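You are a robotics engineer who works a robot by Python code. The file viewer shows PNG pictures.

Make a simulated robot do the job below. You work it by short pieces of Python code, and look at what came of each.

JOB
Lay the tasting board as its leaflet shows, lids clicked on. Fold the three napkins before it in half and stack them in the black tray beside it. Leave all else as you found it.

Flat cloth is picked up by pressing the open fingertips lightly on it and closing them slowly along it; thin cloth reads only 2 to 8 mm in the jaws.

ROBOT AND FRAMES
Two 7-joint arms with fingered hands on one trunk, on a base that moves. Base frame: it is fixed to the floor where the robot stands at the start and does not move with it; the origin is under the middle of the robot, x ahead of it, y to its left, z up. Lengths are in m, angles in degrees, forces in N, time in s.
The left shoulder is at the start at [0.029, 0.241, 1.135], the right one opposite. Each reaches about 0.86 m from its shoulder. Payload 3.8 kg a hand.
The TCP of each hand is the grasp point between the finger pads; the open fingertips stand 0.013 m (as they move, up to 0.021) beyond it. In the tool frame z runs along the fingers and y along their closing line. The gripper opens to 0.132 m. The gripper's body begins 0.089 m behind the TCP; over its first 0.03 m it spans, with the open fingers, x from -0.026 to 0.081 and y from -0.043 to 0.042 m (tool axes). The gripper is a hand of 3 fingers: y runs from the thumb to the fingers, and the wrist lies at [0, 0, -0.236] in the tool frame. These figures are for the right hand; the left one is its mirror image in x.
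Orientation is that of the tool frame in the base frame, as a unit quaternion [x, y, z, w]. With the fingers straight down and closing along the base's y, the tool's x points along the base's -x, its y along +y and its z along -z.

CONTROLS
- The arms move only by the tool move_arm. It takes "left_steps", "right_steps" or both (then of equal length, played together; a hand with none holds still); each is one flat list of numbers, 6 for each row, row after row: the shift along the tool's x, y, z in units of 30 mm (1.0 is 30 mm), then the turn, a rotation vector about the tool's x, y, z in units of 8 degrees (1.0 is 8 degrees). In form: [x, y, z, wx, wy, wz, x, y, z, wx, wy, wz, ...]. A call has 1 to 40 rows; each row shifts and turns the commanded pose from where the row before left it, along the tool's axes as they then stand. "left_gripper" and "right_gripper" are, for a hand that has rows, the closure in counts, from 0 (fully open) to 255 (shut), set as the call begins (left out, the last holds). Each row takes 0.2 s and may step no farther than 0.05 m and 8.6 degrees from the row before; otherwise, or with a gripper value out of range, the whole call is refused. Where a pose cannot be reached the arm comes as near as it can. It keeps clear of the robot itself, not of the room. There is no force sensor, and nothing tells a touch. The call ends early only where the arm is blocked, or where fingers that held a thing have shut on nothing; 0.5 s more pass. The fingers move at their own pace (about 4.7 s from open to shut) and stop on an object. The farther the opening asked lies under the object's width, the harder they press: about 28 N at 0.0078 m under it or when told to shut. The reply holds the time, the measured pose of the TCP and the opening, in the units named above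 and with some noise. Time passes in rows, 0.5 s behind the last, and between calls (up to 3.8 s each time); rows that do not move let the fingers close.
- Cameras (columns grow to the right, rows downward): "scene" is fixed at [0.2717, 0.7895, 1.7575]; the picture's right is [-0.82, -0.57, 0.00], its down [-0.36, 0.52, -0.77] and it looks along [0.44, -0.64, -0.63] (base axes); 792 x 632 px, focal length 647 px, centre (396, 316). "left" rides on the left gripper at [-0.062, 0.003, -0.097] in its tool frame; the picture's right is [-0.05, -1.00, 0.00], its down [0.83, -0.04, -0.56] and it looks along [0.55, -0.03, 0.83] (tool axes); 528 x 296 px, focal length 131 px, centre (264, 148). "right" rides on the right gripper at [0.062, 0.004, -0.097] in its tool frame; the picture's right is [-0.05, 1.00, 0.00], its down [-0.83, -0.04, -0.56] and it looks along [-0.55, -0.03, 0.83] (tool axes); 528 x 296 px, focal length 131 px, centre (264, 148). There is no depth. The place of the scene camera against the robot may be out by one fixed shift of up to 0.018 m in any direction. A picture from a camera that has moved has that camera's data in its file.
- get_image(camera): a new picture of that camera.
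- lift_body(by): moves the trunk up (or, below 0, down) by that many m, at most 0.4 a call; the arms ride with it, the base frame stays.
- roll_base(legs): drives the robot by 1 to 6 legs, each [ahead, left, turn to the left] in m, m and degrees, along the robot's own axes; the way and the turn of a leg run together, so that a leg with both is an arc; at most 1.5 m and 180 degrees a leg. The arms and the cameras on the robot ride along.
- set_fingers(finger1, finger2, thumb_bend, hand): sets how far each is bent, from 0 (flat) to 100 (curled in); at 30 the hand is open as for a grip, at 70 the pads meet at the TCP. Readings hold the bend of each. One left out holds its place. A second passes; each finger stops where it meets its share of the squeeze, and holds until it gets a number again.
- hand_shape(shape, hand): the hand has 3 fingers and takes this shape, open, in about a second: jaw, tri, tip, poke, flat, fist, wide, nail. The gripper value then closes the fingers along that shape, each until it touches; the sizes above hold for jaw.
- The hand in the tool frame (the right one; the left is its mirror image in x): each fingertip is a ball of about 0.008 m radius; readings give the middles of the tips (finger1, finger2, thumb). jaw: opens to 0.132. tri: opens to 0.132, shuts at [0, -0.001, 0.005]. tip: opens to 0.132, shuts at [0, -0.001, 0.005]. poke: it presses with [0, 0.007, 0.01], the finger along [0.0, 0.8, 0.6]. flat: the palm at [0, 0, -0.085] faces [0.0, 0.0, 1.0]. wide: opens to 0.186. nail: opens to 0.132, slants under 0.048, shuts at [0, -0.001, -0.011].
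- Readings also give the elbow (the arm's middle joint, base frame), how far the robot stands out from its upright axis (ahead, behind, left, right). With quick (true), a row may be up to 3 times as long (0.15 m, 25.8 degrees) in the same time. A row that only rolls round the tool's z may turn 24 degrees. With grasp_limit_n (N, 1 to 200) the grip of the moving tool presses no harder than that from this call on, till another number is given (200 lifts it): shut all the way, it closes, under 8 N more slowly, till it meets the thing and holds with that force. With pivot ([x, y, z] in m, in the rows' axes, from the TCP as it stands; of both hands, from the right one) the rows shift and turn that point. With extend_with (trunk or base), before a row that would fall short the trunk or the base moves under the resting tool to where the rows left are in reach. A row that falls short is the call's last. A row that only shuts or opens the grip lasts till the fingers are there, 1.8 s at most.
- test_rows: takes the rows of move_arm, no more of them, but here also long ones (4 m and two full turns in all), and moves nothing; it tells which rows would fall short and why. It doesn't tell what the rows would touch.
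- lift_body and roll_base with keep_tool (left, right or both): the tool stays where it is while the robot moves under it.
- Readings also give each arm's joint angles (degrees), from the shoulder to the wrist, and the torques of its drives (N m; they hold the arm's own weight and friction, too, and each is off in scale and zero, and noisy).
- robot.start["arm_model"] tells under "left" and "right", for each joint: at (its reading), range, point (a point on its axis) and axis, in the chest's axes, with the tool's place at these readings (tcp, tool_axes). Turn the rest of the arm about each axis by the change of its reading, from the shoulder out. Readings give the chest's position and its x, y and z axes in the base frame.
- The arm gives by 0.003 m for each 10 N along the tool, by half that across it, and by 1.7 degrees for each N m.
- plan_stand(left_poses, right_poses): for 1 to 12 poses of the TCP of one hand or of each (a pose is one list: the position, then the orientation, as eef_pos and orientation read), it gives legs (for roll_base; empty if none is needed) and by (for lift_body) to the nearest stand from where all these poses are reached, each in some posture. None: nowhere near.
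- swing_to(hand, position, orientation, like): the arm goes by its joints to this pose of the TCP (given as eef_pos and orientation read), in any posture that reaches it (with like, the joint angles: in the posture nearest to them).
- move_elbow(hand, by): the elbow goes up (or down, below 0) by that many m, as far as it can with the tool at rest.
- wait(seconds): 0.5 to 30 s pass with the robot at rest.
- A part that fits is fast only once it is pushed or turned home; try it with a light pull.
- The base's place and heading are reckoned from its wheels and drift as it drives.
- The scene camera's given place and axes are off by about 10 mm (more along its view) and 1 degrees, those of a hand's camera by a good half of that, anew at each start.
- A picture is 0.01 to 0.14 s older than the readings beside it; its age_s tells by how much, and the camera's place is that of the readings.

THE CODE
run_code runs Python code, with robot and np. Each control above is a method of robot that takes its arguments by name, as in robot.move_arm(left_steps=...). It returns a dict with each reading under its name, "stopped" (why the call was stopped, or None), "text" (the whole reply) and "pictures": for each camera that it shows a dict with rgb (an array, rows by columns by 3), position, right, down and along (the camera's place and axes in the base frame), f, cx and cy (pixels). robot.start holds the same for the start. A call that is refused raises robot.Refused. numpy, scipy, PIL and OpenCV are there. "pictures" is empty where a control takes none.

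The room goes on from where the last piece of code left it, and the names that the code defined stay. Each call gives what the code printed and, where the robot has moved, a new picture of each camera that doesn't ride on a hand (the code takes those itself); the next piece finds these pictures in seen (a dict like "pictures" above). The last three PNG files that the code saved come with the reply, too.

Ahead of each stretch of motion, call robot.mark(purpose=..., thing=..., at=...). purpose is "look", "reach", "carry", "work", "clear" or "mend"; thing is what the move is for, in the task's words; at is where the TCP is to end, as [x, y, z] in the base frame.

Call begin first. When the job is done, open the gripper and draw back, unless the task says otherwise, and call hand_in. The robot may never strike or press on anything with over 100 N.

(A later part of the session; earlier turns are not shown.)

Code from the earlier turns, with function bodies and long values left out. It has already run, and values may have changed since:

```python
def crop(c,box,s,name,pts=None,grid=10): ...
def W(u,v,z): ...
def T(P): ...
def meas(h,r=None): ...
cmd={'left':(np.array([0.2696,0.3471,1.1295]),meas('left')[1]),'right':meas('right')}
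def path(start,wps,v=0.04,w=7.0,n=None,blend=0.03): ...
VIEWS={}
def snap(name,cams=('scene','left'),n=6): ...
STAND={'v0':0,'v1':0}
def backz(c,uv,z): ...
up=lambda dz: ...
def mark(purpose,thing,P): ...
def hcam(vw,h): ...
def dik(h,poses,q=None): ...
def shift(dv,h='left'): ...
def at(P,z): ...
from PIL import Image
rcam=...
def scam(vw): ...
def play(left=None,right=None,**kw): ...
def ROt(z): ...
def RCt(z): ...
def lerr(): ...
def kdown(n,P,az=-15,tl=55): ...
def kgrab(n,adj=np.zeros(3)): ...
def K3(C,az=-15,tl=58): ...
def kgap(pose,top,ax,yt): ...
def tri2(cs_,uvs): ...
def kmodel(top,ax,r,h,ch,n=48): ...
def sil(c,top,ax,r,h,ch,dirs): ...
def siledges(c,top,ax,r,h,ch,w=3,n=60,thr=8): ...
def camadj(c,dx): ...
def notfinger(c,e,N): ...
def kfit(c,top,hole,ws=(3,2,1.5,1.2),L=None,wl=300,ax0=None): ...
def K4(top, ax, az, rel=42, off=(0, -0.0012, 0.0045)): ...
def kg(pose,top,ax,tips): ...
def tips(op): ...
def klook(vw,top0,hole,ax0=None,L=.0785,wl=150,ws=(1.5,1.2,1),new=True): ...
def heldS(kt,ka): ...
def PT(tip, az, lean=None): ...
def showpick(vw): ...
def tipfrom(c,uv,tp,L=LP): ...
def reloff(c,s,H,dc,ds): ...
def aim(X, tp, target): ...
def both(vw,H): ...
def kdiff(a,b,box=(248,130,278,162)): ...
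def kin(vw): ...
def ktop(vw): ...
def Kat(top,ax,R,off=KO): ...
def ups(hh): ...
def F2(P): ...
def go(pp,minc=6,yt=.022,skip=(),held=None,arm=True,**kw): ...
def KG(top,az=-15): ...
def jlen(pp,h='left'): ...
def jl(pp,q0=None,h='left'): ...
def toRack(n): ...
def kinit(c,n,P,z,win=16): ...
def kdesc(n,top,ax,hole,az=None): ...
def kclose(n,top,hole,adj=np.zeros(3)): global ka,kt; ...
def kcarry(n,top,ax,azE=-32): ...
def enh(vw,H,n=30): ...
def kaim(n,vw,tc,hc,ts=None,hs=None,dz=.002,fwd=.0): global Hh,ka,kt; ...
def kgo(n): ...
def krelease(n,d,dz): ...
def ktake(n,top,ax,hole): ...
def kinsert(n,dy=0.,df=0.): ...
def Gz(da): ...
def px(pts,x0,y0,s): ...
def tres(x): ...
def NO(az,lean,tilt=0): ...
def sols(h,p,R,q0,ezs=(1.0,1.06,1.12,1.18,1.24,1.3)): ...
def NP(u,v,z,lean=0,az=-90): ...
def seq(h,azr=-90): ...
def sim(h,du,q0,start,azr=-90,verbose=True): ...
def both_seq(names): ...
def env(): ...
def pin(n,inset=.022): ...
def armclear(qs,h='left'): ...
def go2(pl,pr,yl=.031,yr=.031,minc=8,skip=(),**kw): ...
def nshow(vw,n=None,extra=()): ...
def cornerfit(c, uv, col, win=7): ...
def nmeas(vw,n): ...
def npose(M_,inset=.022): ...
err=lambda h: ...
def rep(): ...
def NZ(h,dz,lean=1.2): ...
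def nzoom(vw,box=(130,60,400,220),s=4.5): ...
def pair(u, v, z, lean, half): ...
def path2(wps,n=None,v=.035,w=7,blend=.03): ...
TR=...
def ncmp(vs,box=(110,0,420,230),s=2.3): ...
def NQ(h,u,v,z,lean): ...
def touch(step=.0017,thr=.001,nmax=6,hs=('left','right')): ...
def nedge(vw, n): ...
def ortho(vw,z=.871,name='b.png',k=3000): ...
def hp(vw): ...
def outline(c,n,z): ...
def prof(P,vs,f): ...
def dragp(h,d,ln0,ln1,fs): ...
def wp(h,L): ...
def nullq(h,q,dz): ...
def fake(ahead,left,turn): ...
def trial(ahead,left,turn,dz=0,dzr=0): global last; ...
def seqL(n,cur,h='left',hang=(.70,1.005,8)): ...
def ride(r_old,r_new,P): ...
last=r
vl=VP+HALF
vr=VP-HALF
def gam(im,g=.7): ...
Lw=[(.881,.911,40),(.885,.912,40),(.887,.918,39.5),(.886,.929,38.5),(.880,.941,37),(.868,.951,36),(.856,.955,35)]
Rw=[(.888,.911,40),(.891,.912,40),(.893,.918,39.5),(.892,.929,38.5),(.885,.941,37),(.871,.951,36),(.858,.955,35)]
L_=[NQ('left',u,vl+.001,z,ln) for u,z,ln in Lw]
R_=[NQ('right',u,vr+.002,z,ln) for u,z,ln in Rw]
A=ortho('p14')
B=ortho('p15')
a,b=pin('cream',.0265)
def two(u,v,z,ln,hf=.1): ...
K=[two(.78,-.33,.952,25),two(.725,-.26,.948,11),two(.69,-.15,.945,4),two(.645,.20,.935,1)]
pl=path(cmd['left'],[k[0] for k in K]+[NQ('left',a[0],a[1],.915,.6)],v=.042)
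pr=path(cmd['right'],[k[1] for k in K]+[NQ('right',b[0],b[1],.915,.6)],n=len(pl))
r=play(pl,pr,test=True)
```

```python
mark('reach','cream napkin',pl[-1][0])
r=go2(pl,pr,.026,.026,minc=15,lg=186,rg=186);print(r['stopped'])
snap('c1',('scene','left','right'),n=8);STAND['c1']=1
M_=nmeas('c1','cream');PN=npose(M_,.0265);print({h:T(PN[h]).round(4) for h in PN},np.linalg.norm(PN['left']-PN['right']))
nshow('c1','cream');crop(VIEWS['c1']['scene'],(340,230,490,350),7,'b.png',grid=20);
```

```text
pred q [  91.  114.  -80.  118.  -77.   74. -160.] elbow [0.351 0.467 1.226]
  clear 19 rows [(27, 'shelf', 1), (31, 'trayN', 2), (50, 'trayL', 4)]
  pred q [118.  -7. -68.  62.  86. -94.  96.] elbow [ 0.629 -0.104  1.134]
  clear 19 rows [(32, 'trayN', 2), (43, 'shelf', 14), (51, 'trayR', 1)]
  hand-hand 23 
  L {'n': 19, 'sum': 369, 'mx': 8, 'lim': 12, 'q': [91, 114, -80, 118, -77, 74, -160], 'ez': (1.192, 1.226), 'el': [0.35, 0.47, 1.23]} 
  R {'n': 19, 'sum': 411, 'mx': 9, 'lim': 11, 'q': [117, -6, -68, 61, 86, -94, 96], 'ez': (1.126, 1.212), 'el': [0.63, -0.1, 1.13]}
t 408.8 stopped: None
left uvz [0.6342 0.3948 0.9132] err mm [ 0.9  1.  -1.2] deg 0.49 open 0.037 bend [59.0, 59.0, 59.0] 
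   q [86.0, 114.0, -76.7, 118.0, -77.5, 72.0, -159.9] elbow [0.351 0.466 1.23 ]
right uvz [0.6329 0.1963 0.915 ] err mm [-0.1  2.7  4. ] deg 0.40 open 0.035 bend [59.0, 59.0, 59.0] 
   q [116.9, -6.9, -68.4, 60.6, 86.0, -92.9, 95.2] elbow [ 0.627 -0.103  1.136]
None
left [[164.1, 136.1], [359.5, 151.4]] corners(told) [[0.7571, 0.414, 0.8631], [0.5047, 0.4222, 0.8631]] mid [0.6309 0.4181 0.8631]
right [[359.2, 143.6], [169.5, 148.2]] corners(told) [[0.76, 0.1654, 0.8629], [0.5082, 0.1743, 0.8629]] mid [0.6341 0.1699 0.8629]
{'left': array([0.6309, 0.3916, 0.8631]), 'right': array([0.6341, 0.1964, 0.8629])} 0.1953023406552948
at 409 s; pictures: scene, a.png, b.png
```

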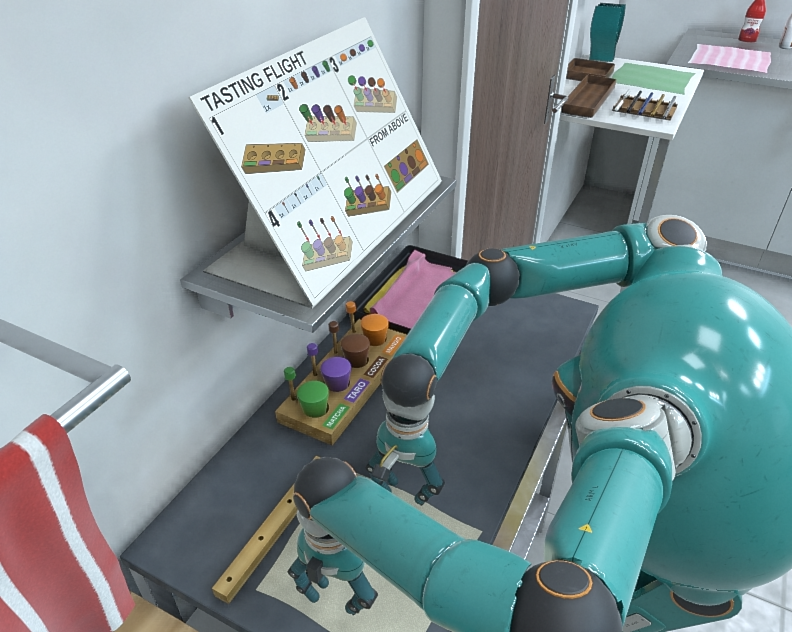

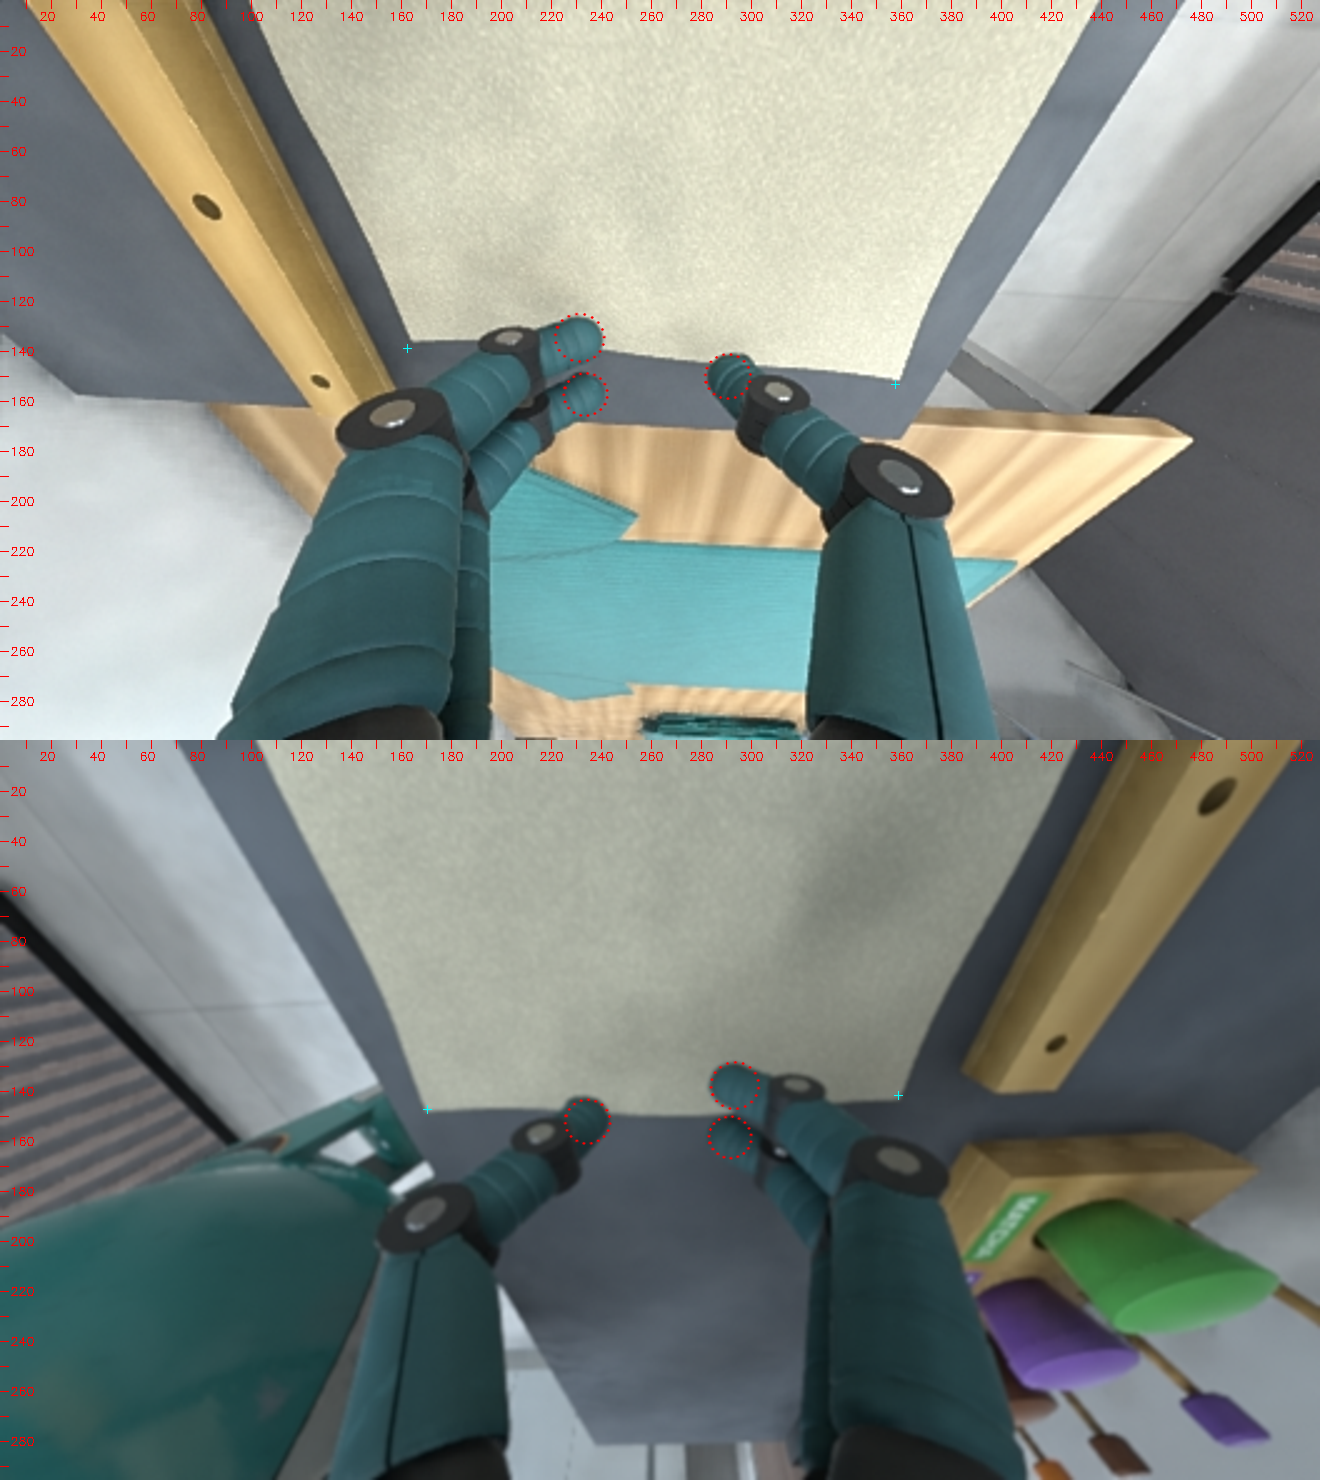

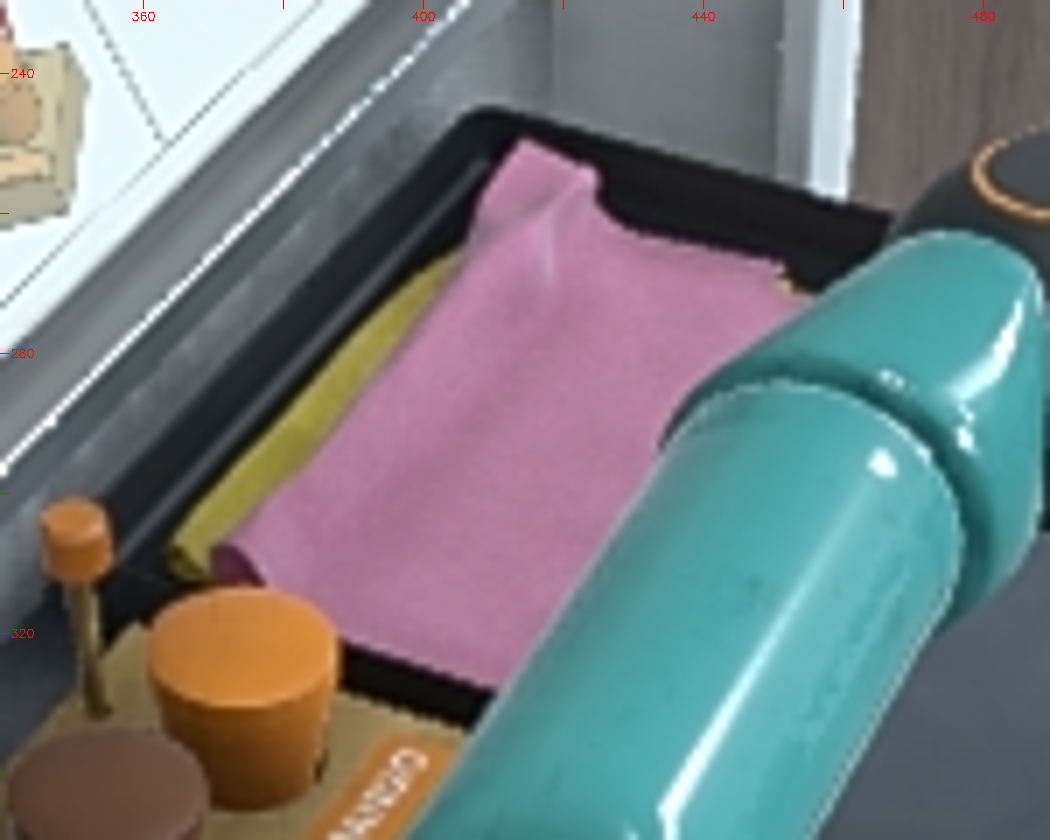

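```python
s=scam('c1');rc=rcam('p15');c=hcam('p15','left')
for uv in[(414.5,249.5),(424.3,253.8),(372,307.5)]:
    print(uv,[T(backz(s,np.array([uv],float),z)[0]).round(3).tolist() for z in(.88,.89,.90,.91)])
for cc,uv in[(rc,(285,120)),(rc,(269,137)),(c,(252,132))]:
    print(uv,[T(backz(cc,np.array([uv],float),z)[0]).round(3).tolist() for z in(.88,.89,.90,.91)])
for uv in[(424,254.7),(417,254.5)]:
    print('y',uv,[T(backz(s,np.array([uv],float),z)[0]).round(3).tolist() for z in(.88,.89,.90)])
for h in('left','right'):
    c=hcam('c1',h);z=T(PN[h])[2]
    for uv in ([(245,141),(264,143.3),(280,145)] if h=='left' else [(247,149.7),(264,150),(280,150)]): print(h,T(backz(c,np.array([uv],float),z)[0]).round(4))
for vw in('y1','p2','c1'):
    if vw in VIEWS:
        for h in('left','right'):
            p,R=meas(h,VIEWS[vw]['r']);print(vw,h,'told lean',np.degrees(np.arcsin(T(R[:,2])[0])).round(2),'tilt',np.degrees(np.arcsin(T(R[:,2])[1])).round(2))
```

```text
(414.5, 249.5) [[0.95, -0.489, 0.88], [0.943, -0.475, 0.89], [0.936, -0.46, 0.9], [0.93, -0.446, 0.91]]
(424.3, 253.8) [[0.92, -0.482, 0.88], [0.913, -0.468, 0.89], [0.907, -0.454, 0.9], [0.9, -0.44, 0.91]]
(372, 307.5) [[0.928, -0.23, 0.88], [0.921, -0.219, 0.89], [0.914, -0.207, 0.9], [0.908, -0.196, 0.91]]
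(285, 120) [[0.955, -0.451, 0.88], [0.945, -0.445, 0.89], [0.936, -0.439, 0.9], [0.926, -0.434, 0.91]]
(269, 137) [[0.92, -0.471, 0.88], [0.913, -0.464, 0.89], [0.905, -0.457, 0.9], [0.898, -0.45, 0.91]]
(252, 132) [[0.929, -0.204, 0.88], [0.921, -0.211, 0.89], [0.913, -0.217, 0.9], [0.904, -0.224, 0.91]]
y (424, 254.7) [[0.918, -0.478, 0.88], [0.912, -0.464, 0.89], [0.905, -0.45, 0.9]]
y (417, 254.5) [[0.934, -0.471, 0.88], [0.928, -0.457, 0.89], [0.921, -0.443, 0.9]]
left [0.6556 0.4152 0.8631]
left [0.6313 0.4172 0.8631]
left [0.6105 0.4185 0.8631]
right [0.6096 0.1653 0.8629]
right [0.6325 0.1633 0.8629]
right [0.6543 0.1619 0.8629]
y1 left told lean 1.21 tilt -0.15
y1 right told lean 0.73 tilt 0.04
p2 left told lean 1.45 tilt -0.25
p2 right told lean 1.23 tilt 0.17
c1 left told lean 1.05 tilt -0.14
c1 right told lean 0.59 tilt 0.37
at 409 s; pictures: none, as the robot has not moved
```

```python
PN={'left':W(.6308,.3897,.8635),'right':W(.6336,.194,.8629)}
eh={h:at(err(h),0) for h in PN};print({h:(T(eh[h])*1000).round(1) for h in eh})
pl=path(cmd['left'],[NZ('left',.0165,.3)],n=4);pr=path(cmd['right'],[NZ('right',.0130,.8)],n=4)
mark('reach','cream napkin',NZ('left',.011)[0])
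r=go2(pl,pr,.026,.026,minc=15);r0=last;rep()
touch(step=.002,thr=.0013);rep()
snap('c2',('left','right'));STAND['c2']=1;nzoom('c2')
for h in('left','right'):
    p,R=meas(h);print(h,'told lean',np.degrees(np.arcsin(T(R[:,2])[0])).round(2),T(p).round(4))
```

```text
{'left': array([0.9, 1. , 0. ]), 'right': array([-0.1,  2.7,  0. ])}
  pred q [  83.  112.  -79.  119.  -81.   68. -157.] elbow [0.361 0.468 1.223]
  clear 4 rows [(99, 'rack', 4), (114, 'towel', 1), (137, 'rail', 1)]
  pred q [114.  -8. -71.  62.  84. -90.  96.] elbow [ 0.628 -0.106  1.117]
  clear 4 rows [(97, 'shelf', 1), (101, 'rack', 4), (125, 'board', 4)]
  hand-hand 22 
  L {'n': 4, 'sum': 18, 'mx': 1, 'lim': 12, 'q': [83, 112, -79, 119, -81, 68, -157], 'ez': (1.223, 1.229), 'el': [0.36, 0.47, 1.22]} 
  R {'n': 4, 'sum': 13, 'mx': 1, 'lim': 15, 'q': [113, -7, -72, 61, 84, -90, 95], 'ez': (1.115, 1.131), 'el': [0.63, -0.11, 1.11]}
t 409.9 stopped: None
left uvz [0.631  0.3898 0.8788] err mm [ 0.7  0.7 -1.2] deg 0.67 open 0.037 bend [59.0, 59.0, 59.0] 
   q [82.5, 112.2, -78.8, 119.3, -81.1, 66.7, -157.6] elbow [0.359 0.468 1.224]
right uvz [0.6327 0.1958 0.8798] err mm [-1.   3.4  3.9] deg 0.45 open 0.035 bend [59.0, 59.0, 59.0] 
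   q [113.2, -7.7, -70.9, 60.6, 83.5, -90.4, 95.1] elbow [ 0.627 -0.105  1.115]
   left z over cloth 15.3 err [ 0.7  0.7 -1.2] F [0. 0. 0.] [[-0.0124, 0.0257, 0.0048], [0.0115, 0.0255, 0.0047], [0.0003, -0.0264, 0.0041]]
   right z over cloth 16.9 err [-1.   3.4  3.9] F [0. 0. 0.] [[0.012, 0.026, 0.0048], [-0.0115, 0.0262, 0.0056], [0.0001, -0.0267, 0.0041]]
[('left', np.float64(0.8775), np.float64(0.7), np.float64(2.8)), ('right', np.float64(0.8776), np.float64(-0.2), np.float64(-0.1))]
[('left', np.float64(0.8755), np.float64(0.7), np.float64(1.1)), ('right', np.float64(0.8761), np.float64(0.3), np.float64(0.1))]
[('left', np.float64(0.8746), np.float64(1.8), np.float64(4.9)), ('right', np.float64(0.8751), np.float64(1.3), np.float64(4.5))]
[('left', np.float64(0.8745), np.float64(1.7), np.float64(4.5)), ('right', np.float64(0.8749), np.float64(3.1), np.float64(8.7))]
   left z over cloth 11.0 err [0.5 0.9 0.5] F [-2.4  0.7  4.5] [[-0.0124, 0.0257, 0.0048], [0.0115, 0.0255, 0.0047], [0.0003, -0.0264, 0.0041]]
   right z over cloth 12.0 err [-0.9  2.9  7. ] F [ 0.3 -0.7  8.7] [[0.012, 0.026, 0.0048], [-0.0121, 0.0261, 0.0045], [0.0001, -0.0267, 0.0041]]
left told lean 0.89 [0.6307 0.39   0.8745]
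right told lean 0.6 [0.6327 0.1952 0.8749]
at 412 s; pictures: scene, a.png
```

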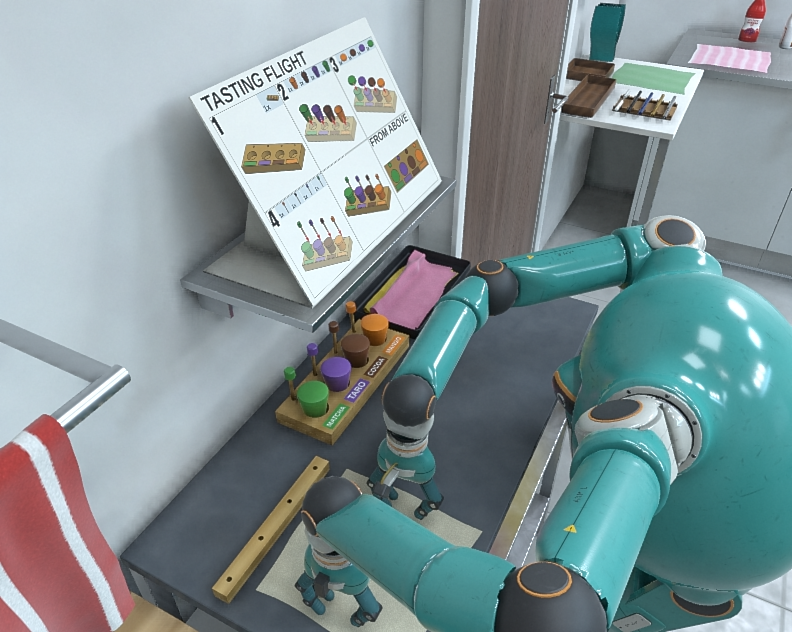

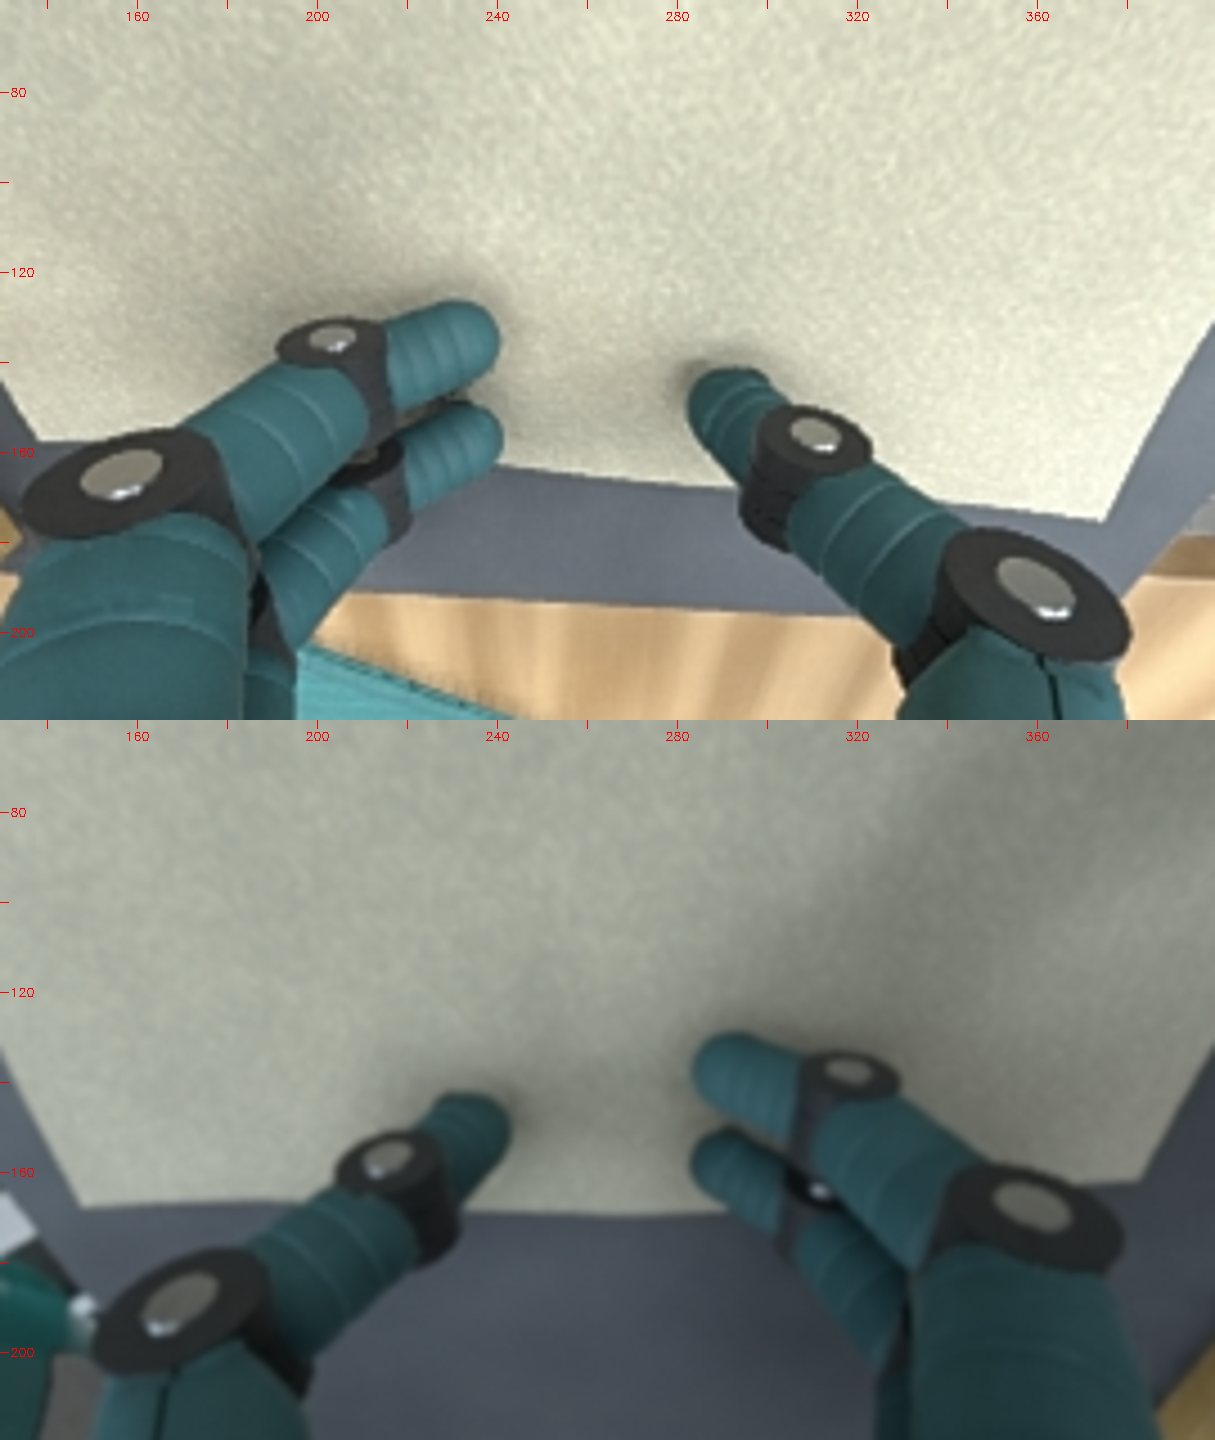

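```python
mark('work','cream napkin',cmd['left'][0])
r=play([(cmd['left'][0]-up(z),NO(-90,0.0)) for z in(.0012,.0017,.0022,.0026)],[shift(-up(z),'right') for z in(-.0006,-.0005,-.0002,.0002)],lg=218,rg=218,grasp_limit_n=7);rep()
snap('c3',('left','right'));STAND['c3']=1;nzoom('c3')
def corners(vw,pts,n):
    for h in pts:
        c=hcam(vw,h);z=T(PN[h])[2]
        uv=np.array([cornerfit(c,np.array(p,float),n) for p in pts[h]]);X=T(backz(c,uv,z));print(vw,h,uv.round(1).tolist(),X[:,:2].round(4).tolist(),'hand',T(meas(h,VIEWS[vw]['r'])[0]).round(4),'mid',X[:,0].mean().round(4))
```

```text
t 413.1 stopped: None
left uvz [0.6301 0.3893 0.873 ] err mm [-0.1  0.2  1.6] deg 0.26 open 0.0253 bend [66.0, 66.0, 62.0] 
   q [82.0, 111.3, -79.0, 118.6, -81.2, 66.8, -157.6] elbow [0.365 0.469 1.221]
right uvz [0.635  0.1955 0.8742] err mm [1.3 3.1 6.5] deg 0.55 open 0.026 bend [67.0, 62.0, 62.0] 
   q [112.7, -7.9, -71.3, 60.3, 82.9, -89.9, 94.8] elbow [ 0.627 -0.105  1.112]
   left z over cloth 9.5 err [-0.1  0.2  1.6] F [-4.9  0.6  7.4] [[-0.0125, 0.0143, 0.0042], [0.0117, 0.016, 0.0037], [-0.0006, -0.0193, 0.0021]]
   right z over cloth 11.3 err [1.3 3.1 6.5] F [3.1 0.7 6.9] [[0.0122, 0.0141, 0.0031], [-0.0123, 0.0228, 0.0053], [-0.0004, -0.0203, 0.0025]]
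at 413 s; pictures: scene, a.png
```

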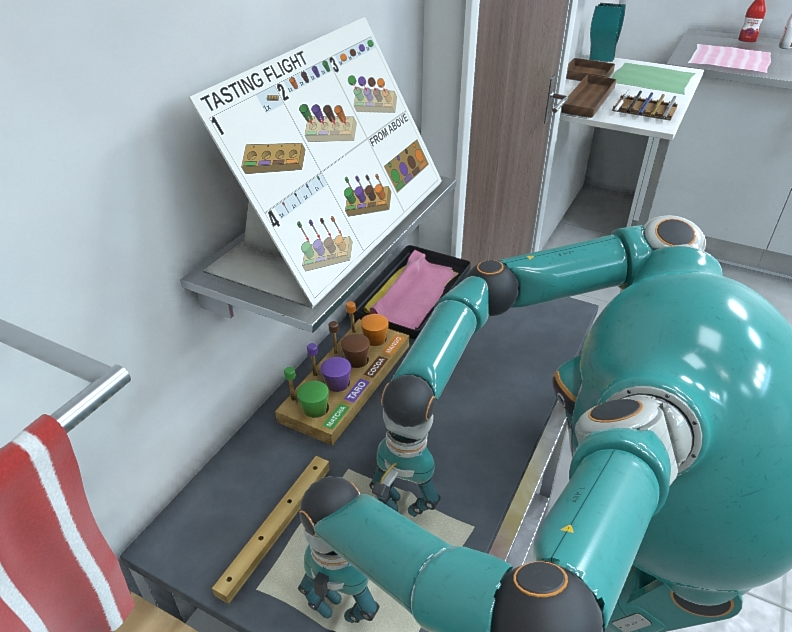

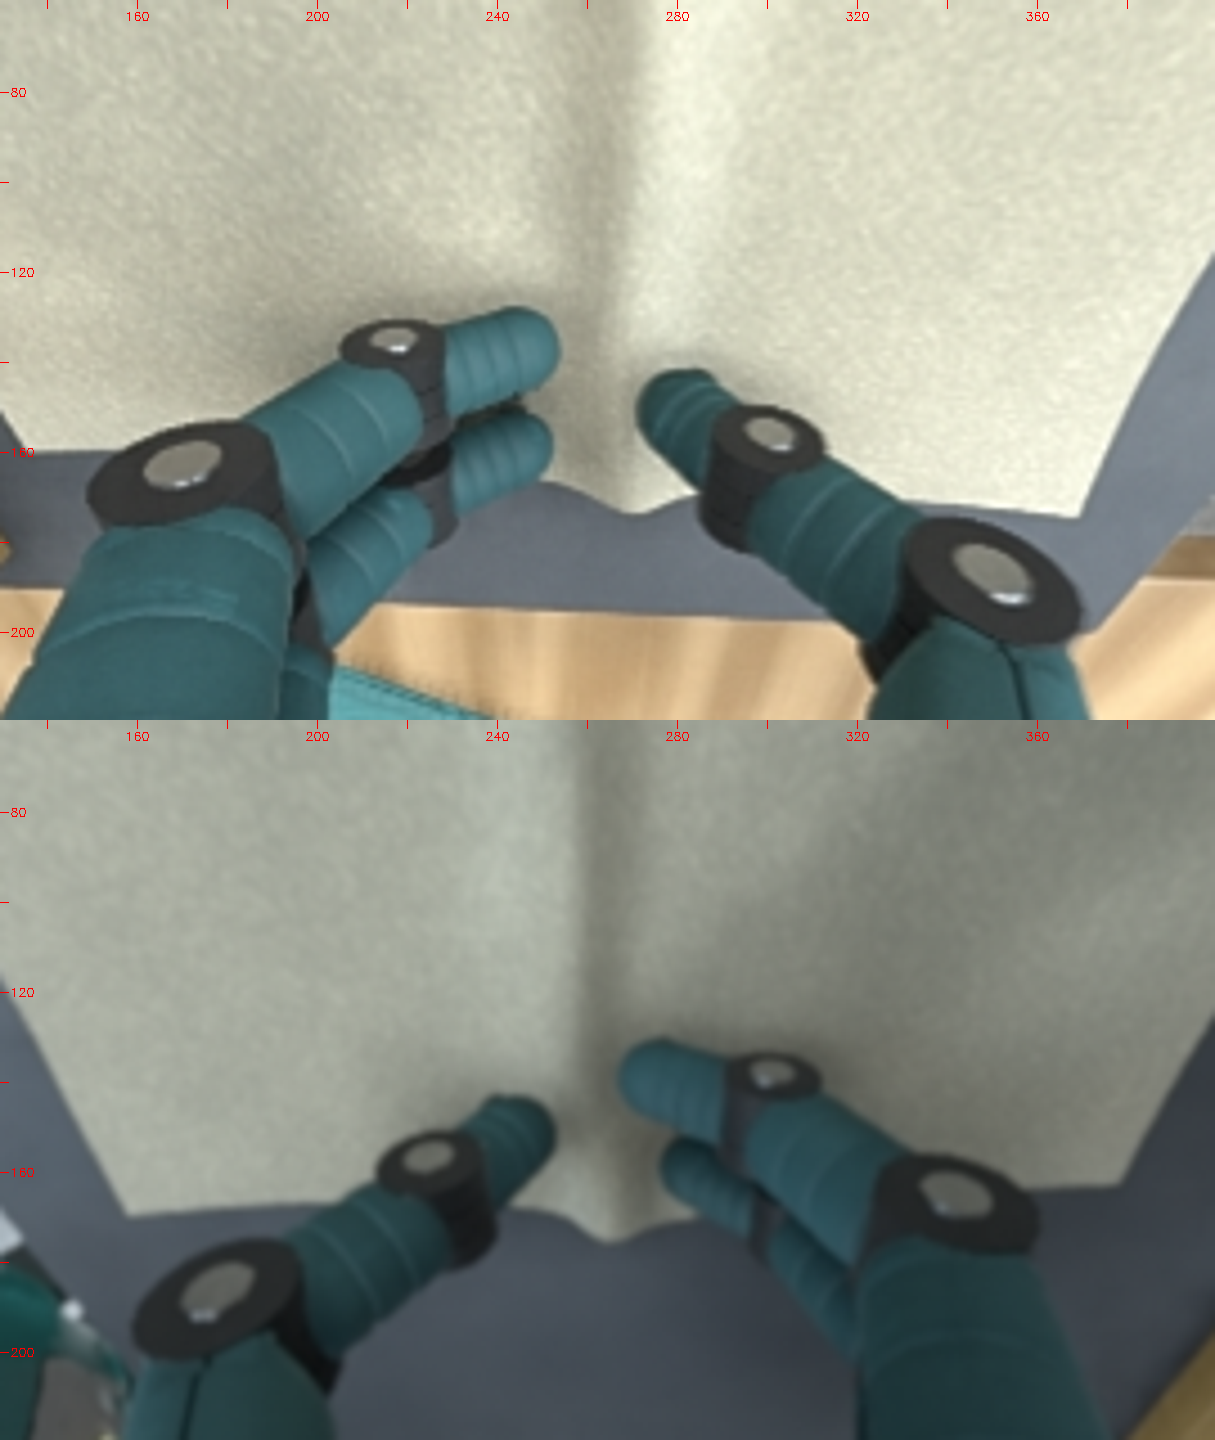

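```python
corners('c2',{'left':[(138,157.5),(374.5,175.5)],'right':[(382.5,162),(147.5,168)]},'cream')
corners('c3',{'left':[(134.5,159.8),(369.5,175)],'right':[(378,162.5),(157.8,170)]},'cream')
for vw in('c2','c3'):
    for h in('left','right'):
        p,R=meas(h,VIEWS[vw]['r']);print(vw,h,'told lean',np.degrees(np.arcsin(T(R[:,2])[0])).round(2),'tilt',np.degrees(np.arcsin(T(R[:,2])[1])).round(2),T(p+np.array(VIEWS[vw]['r'][h+'_fingertips'])@R.T).round(4).tolist())
ncmp(['c2','c3'],box=(200,105,330,195),s=6)
```

```text
c2 left [[138.3, 157.7], [375.0, 175.5]] [[0.7561, 0.414], [0.5047, 0.423]] hand [0.6307 0.39   0.8745] mid 0.6304
c2 right [[382.8, 162.0], [147.4, 168.2]] [[0.7595, 0.1667], [0.5088, 0.1753]] hand [0.6327 0.1952 0.8749] mid 0.6342
c3 left [[135.7, 160.0], [369.1, 175.0]] [[0.7561, 0.4134], [0.5123, 0.4214]] hand [0.6301 0.3893 0.873 ] mid 0.6342
c3 right [[378.2, 162.9], [158.0, 169.7]] [[0.7569, 0.1656], [0.5226, 0.1736]] hand [0.635  0.1955 0.8742] mid 0.6398
c2 left told lean 0.89 tilt 0.03 [[0.6565, 0.3777, 0.8701], [0.6563, 0.4016, 0.8702], [0.6044, 0.3903, 0.87]]
c2 right told lean 0.6 tilt 0.53 [[0.6588, 0.2072, 0.8705], [0.6589, 0.1831, 0.8706], [0.6061, 0.1954, 0.8705]]
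c3 left told lean 0.07 tilt -0.25 [[0.6444, 0.3768, 0.8689], [0.6461, 0.401, 0.8693], [0.6108, 0.3887, 0.8709]]
c3 right told lean 0.92 tilt 0.52 [[0.6492, 0.2077, 0.8714], [0.6578, 0.1832, 0.8692], [0.6147, 0.1952, 0.8714]]
at 413 s; pictures: a.png
```

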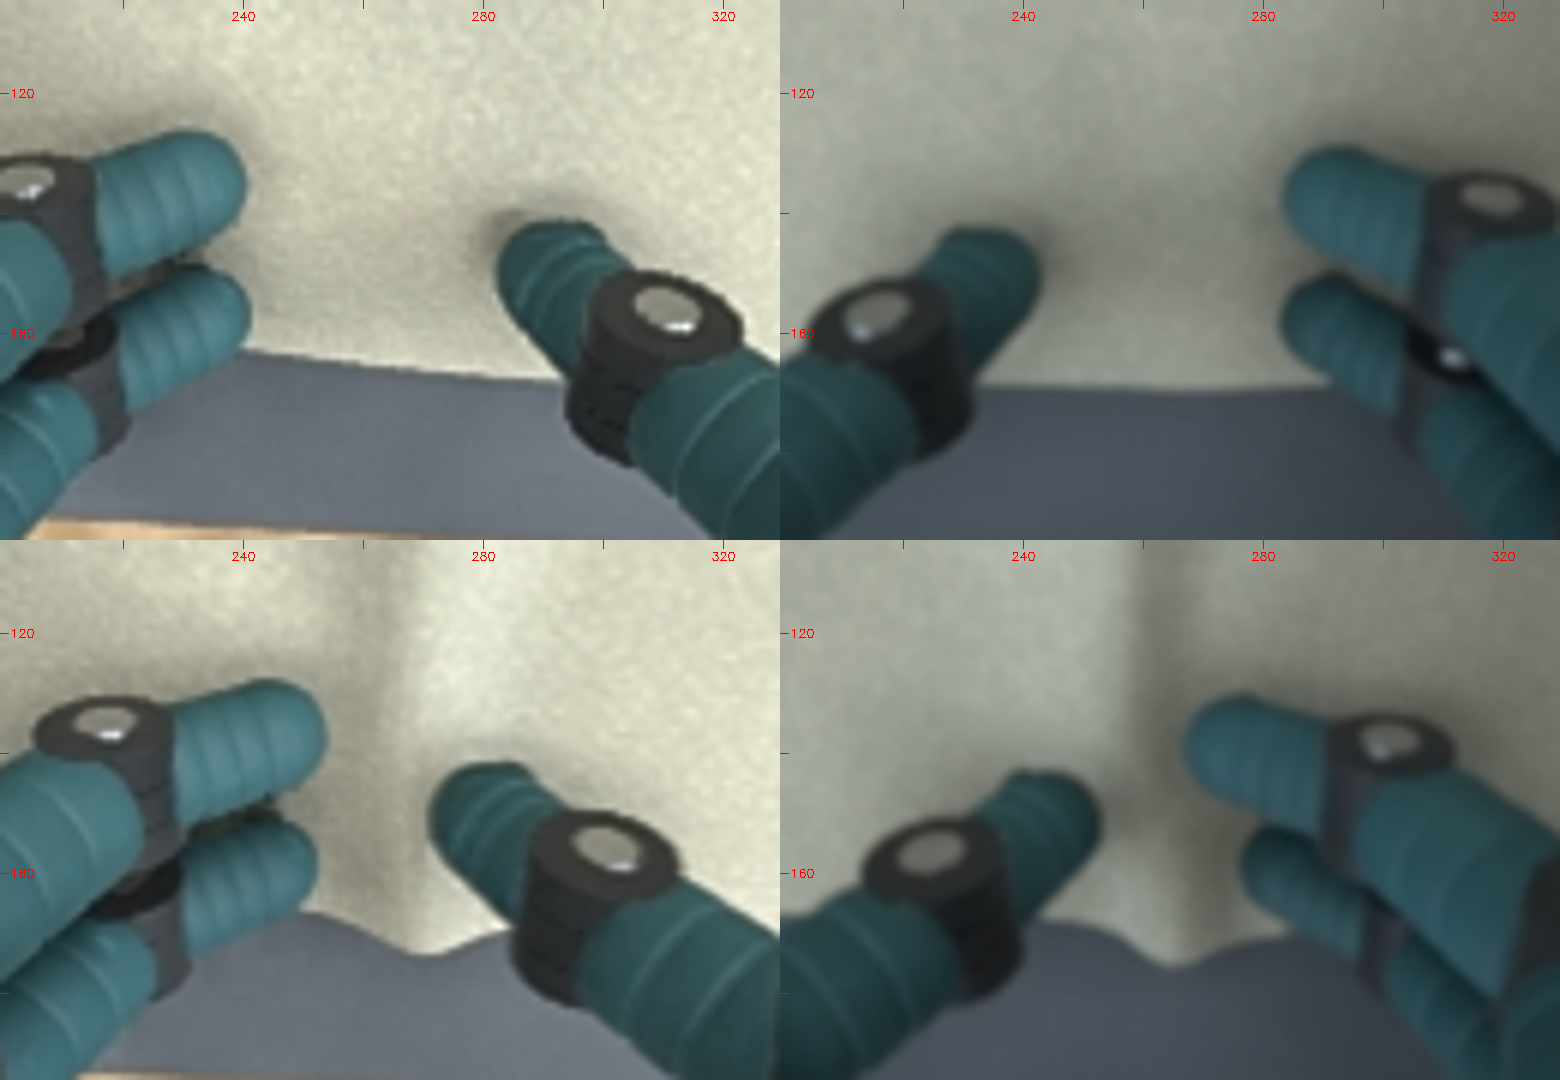

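```python
def piv(h,ln,dz=0):
    p,R=cmd[h];tt=np.array([0,-.019,.003]);R2=NO(-90,ln);return (p+R@tt-R2@tt+up(dz),R2)
L_=[piv('left',-2,0),piv('left',-3.5,0)];R_=[piv('right',.3,0),piv('right',-.2,0)]
mark('work','cream napkin',L_[-1][0])
r=play(L_,R_);rep()
r=play([shift(up(z)) for z in(-.0003,-.0003,.0003,.001,.0018)],[shift(up(z),'right') for z in(0,0,.0005,.0012,.002)],lg=255,rg=255,grasp_limit_n=20);rep()
snap('c4',('left','right'),n=6);STAND['c4']=1;nzoom('c4')
```

```text
t 414.3 stopped: None
left uvz [0.6328 0.3895 0.8726] err mm [2.4 0.4 2.4] deg 0.60 open 0.0175 bend [69.0, 68.0, 65.0] 
   q [82.3, 108.6, -78.3, 116.0, -80.1, 70.9, -157.9] elbow [0.378 0.469 1.215]
right uvz [0.6353 0.195  0.8739] err mm [1.6 2.6 6.5] deg 0.65 open 0.0175 bend [70.0, 66.0, 65.0] 
   q [112.5, -8.0, -71.1, 59.7, 83.3, -90.1, 94.3] elbow [ 0.626 -0.105  1.111]
   left z over cloth 9.1 err [2.4 0.4 2.4] F [-0.2  1.1  6. ] [[-0.012, 0.0122, 0.003], [0.0126, 0.012, 0.0026], [0.0007, -0.0149, 0.0031]]
   right z over cloth 11.0 err [1.6 2.6 6.5] F [3.1 0.8 3.6] [[0.0116, 0.0099, 0.0042], [-0.0123, 0.0155, 0.0039], [-0.0002, -0.0153, 0.003]]
t 416.0 stopped: None
left uvz [0.633  0.3887 0.8725] err mm [ 2.6 -0.4  0.5] deg 0.52 open 0.0067 bend [71.0, 71.0, 69.0] 
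   q [82.4, 108.6, -78.3, 116.0, -79.9, 70.9, -157.9] elbow [0.378 0.469 1.215]
right uvz [0.6346 0.1954 0.8737] err mm [0.8 3.1 4.3] deg 0.49 open 0.0083 bend [72.0, 70.0, 68.0] 
   q [112.5, -8.0, -71.0, 59.7, 83.4, -90.1, 94.3] elbow [ 0.626 -0.105  1.111]
   left z over cloth 9.0 err [ 2.6 -0.4  0.5] F [ 1.2 -0.2  2.3] [[-0.0121, 0.0061, 0.0028], [0.0118, 0.0058, 0.0034], [-0.0001, -0.0056, 0.0011]]
   right z over cloth 10.8 err [0.8 3.1 4.3] F [1.9 1.1 3. ] [[0.0114, 0.005, 0.0042], [-0.012, 0.0093, 0.0042], [0.0, -0.0091, 0.0007]]
at 416 s; pictures: scene, a.png
```

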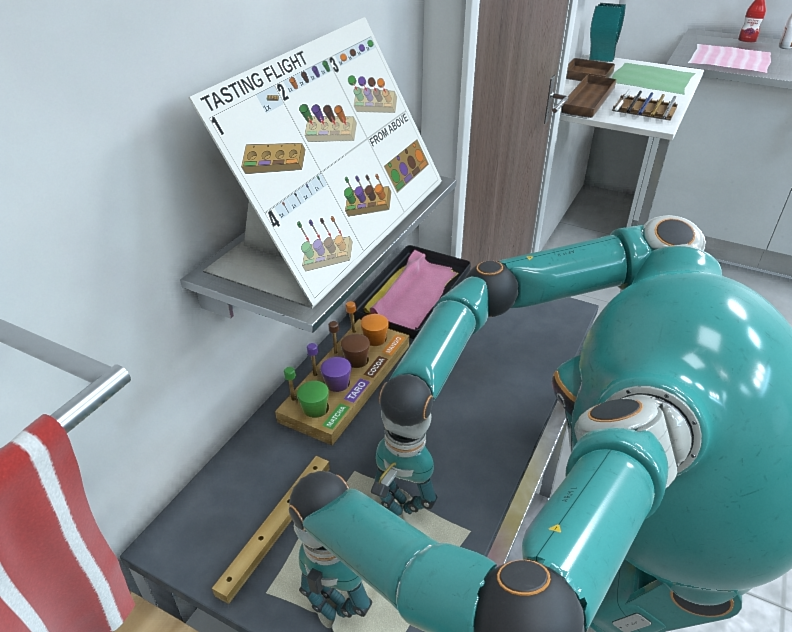

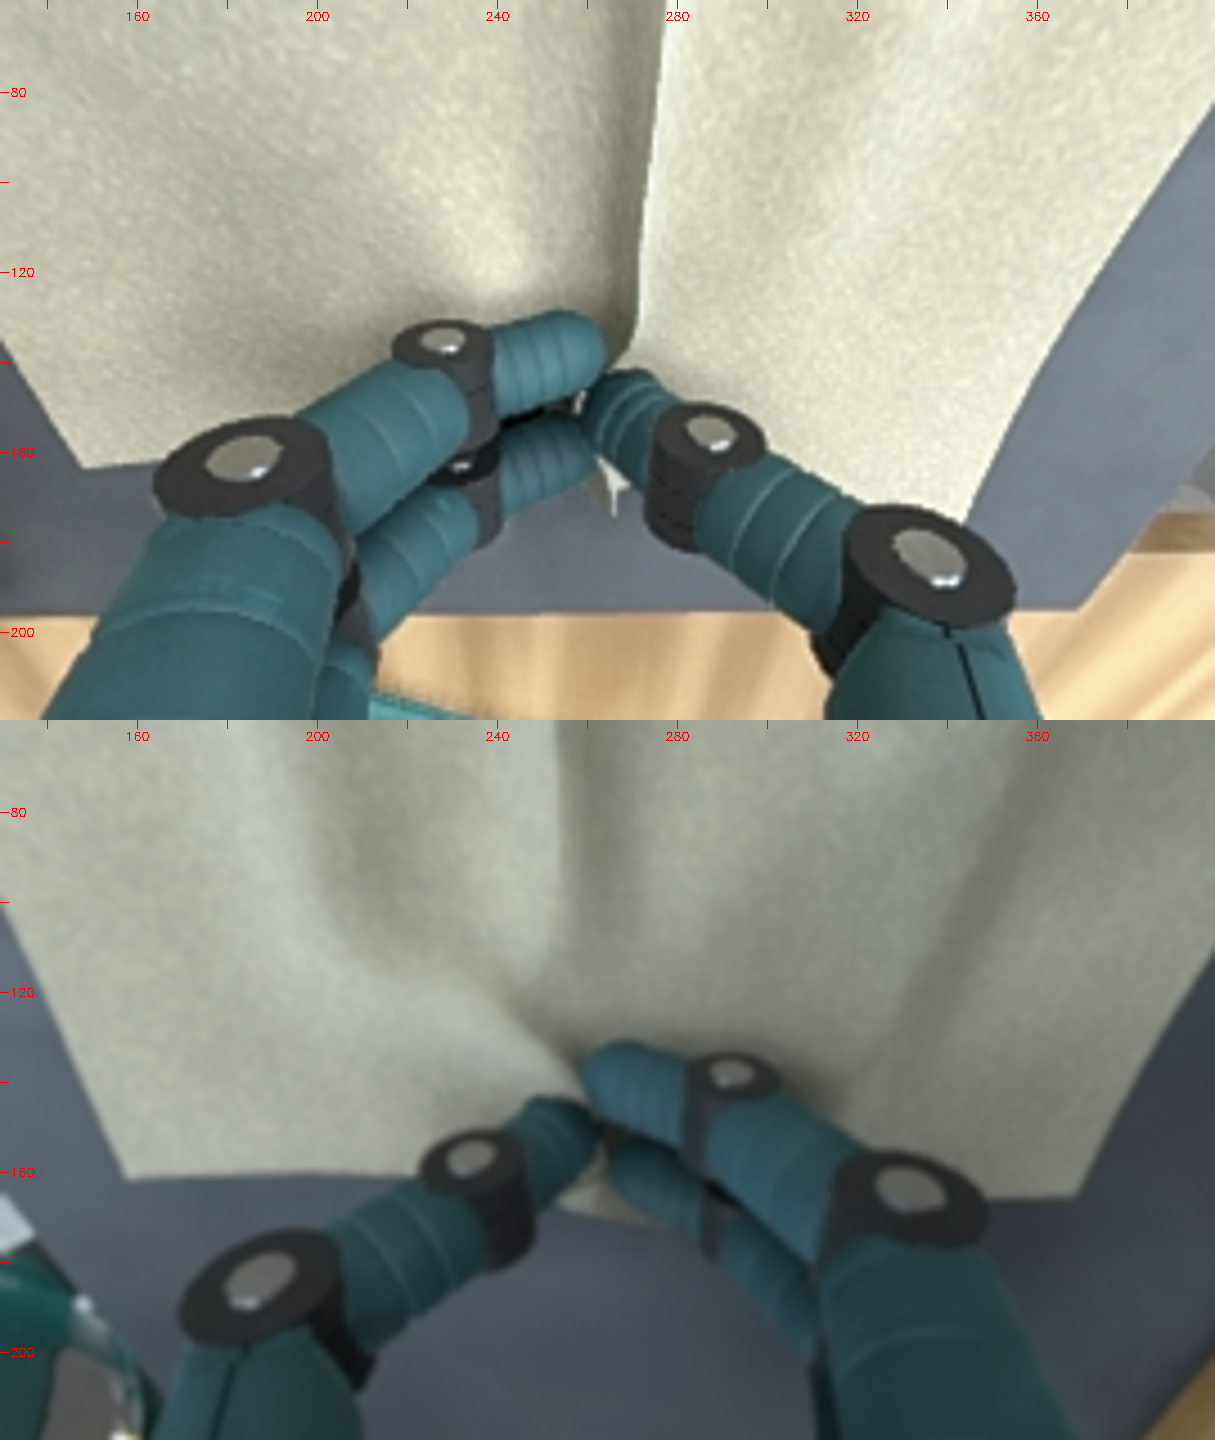

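```python
snap('c4',('scene','left','right'),n=14);STAND['c4']=1
corners('c4',{'left':[(148,163.7)],'right':[(368.5,165.3),(157.8,161.5)]},'cream')
print(T(backz(hcam('c4','left'),np.array([[344.5,175.]]),.8635)))
def stretch(im):
    im=im.astype(float);lo,hi=np.percentile(im,1),np.percentile(im,99);return np.clip((im-lo)/(hi-lo)*255,0,255).astype(np.uint8)
Image.fromarray(stretch(crop(VIEWS['c4']['right'],(200,100,320,190),11,'a.png',grid=10))).save('a.png')
Image.fromarray(stretch(crop(VIEWS['c4']['scene'],(330,460,480,570),8,'b.png',grid=10))).save('b.png')
Image.fromarray(np.vstack([stretch(crop(VIEWS['c4'][h],(80,0,450,200),3,'c.png',grid=20)) for h in('left','right')])).save('c.png')
```

```text
c4 left [[148.2, 163.7]] [[0.7408, 0.4112]] hand [0.633  0.3887 0.8725] mid 0.7408
c4 right [[368.5, 165.3], [157.8, 161.4]] [[0.7452, 0.1648], [0.5255, 0.1836]] hand [0.6346 0.1954 0.8737] mid 0.6353
[[0.5359 0.4273 0.8635]]
at 416 s; pictures: a.png, b.png, c.png
```

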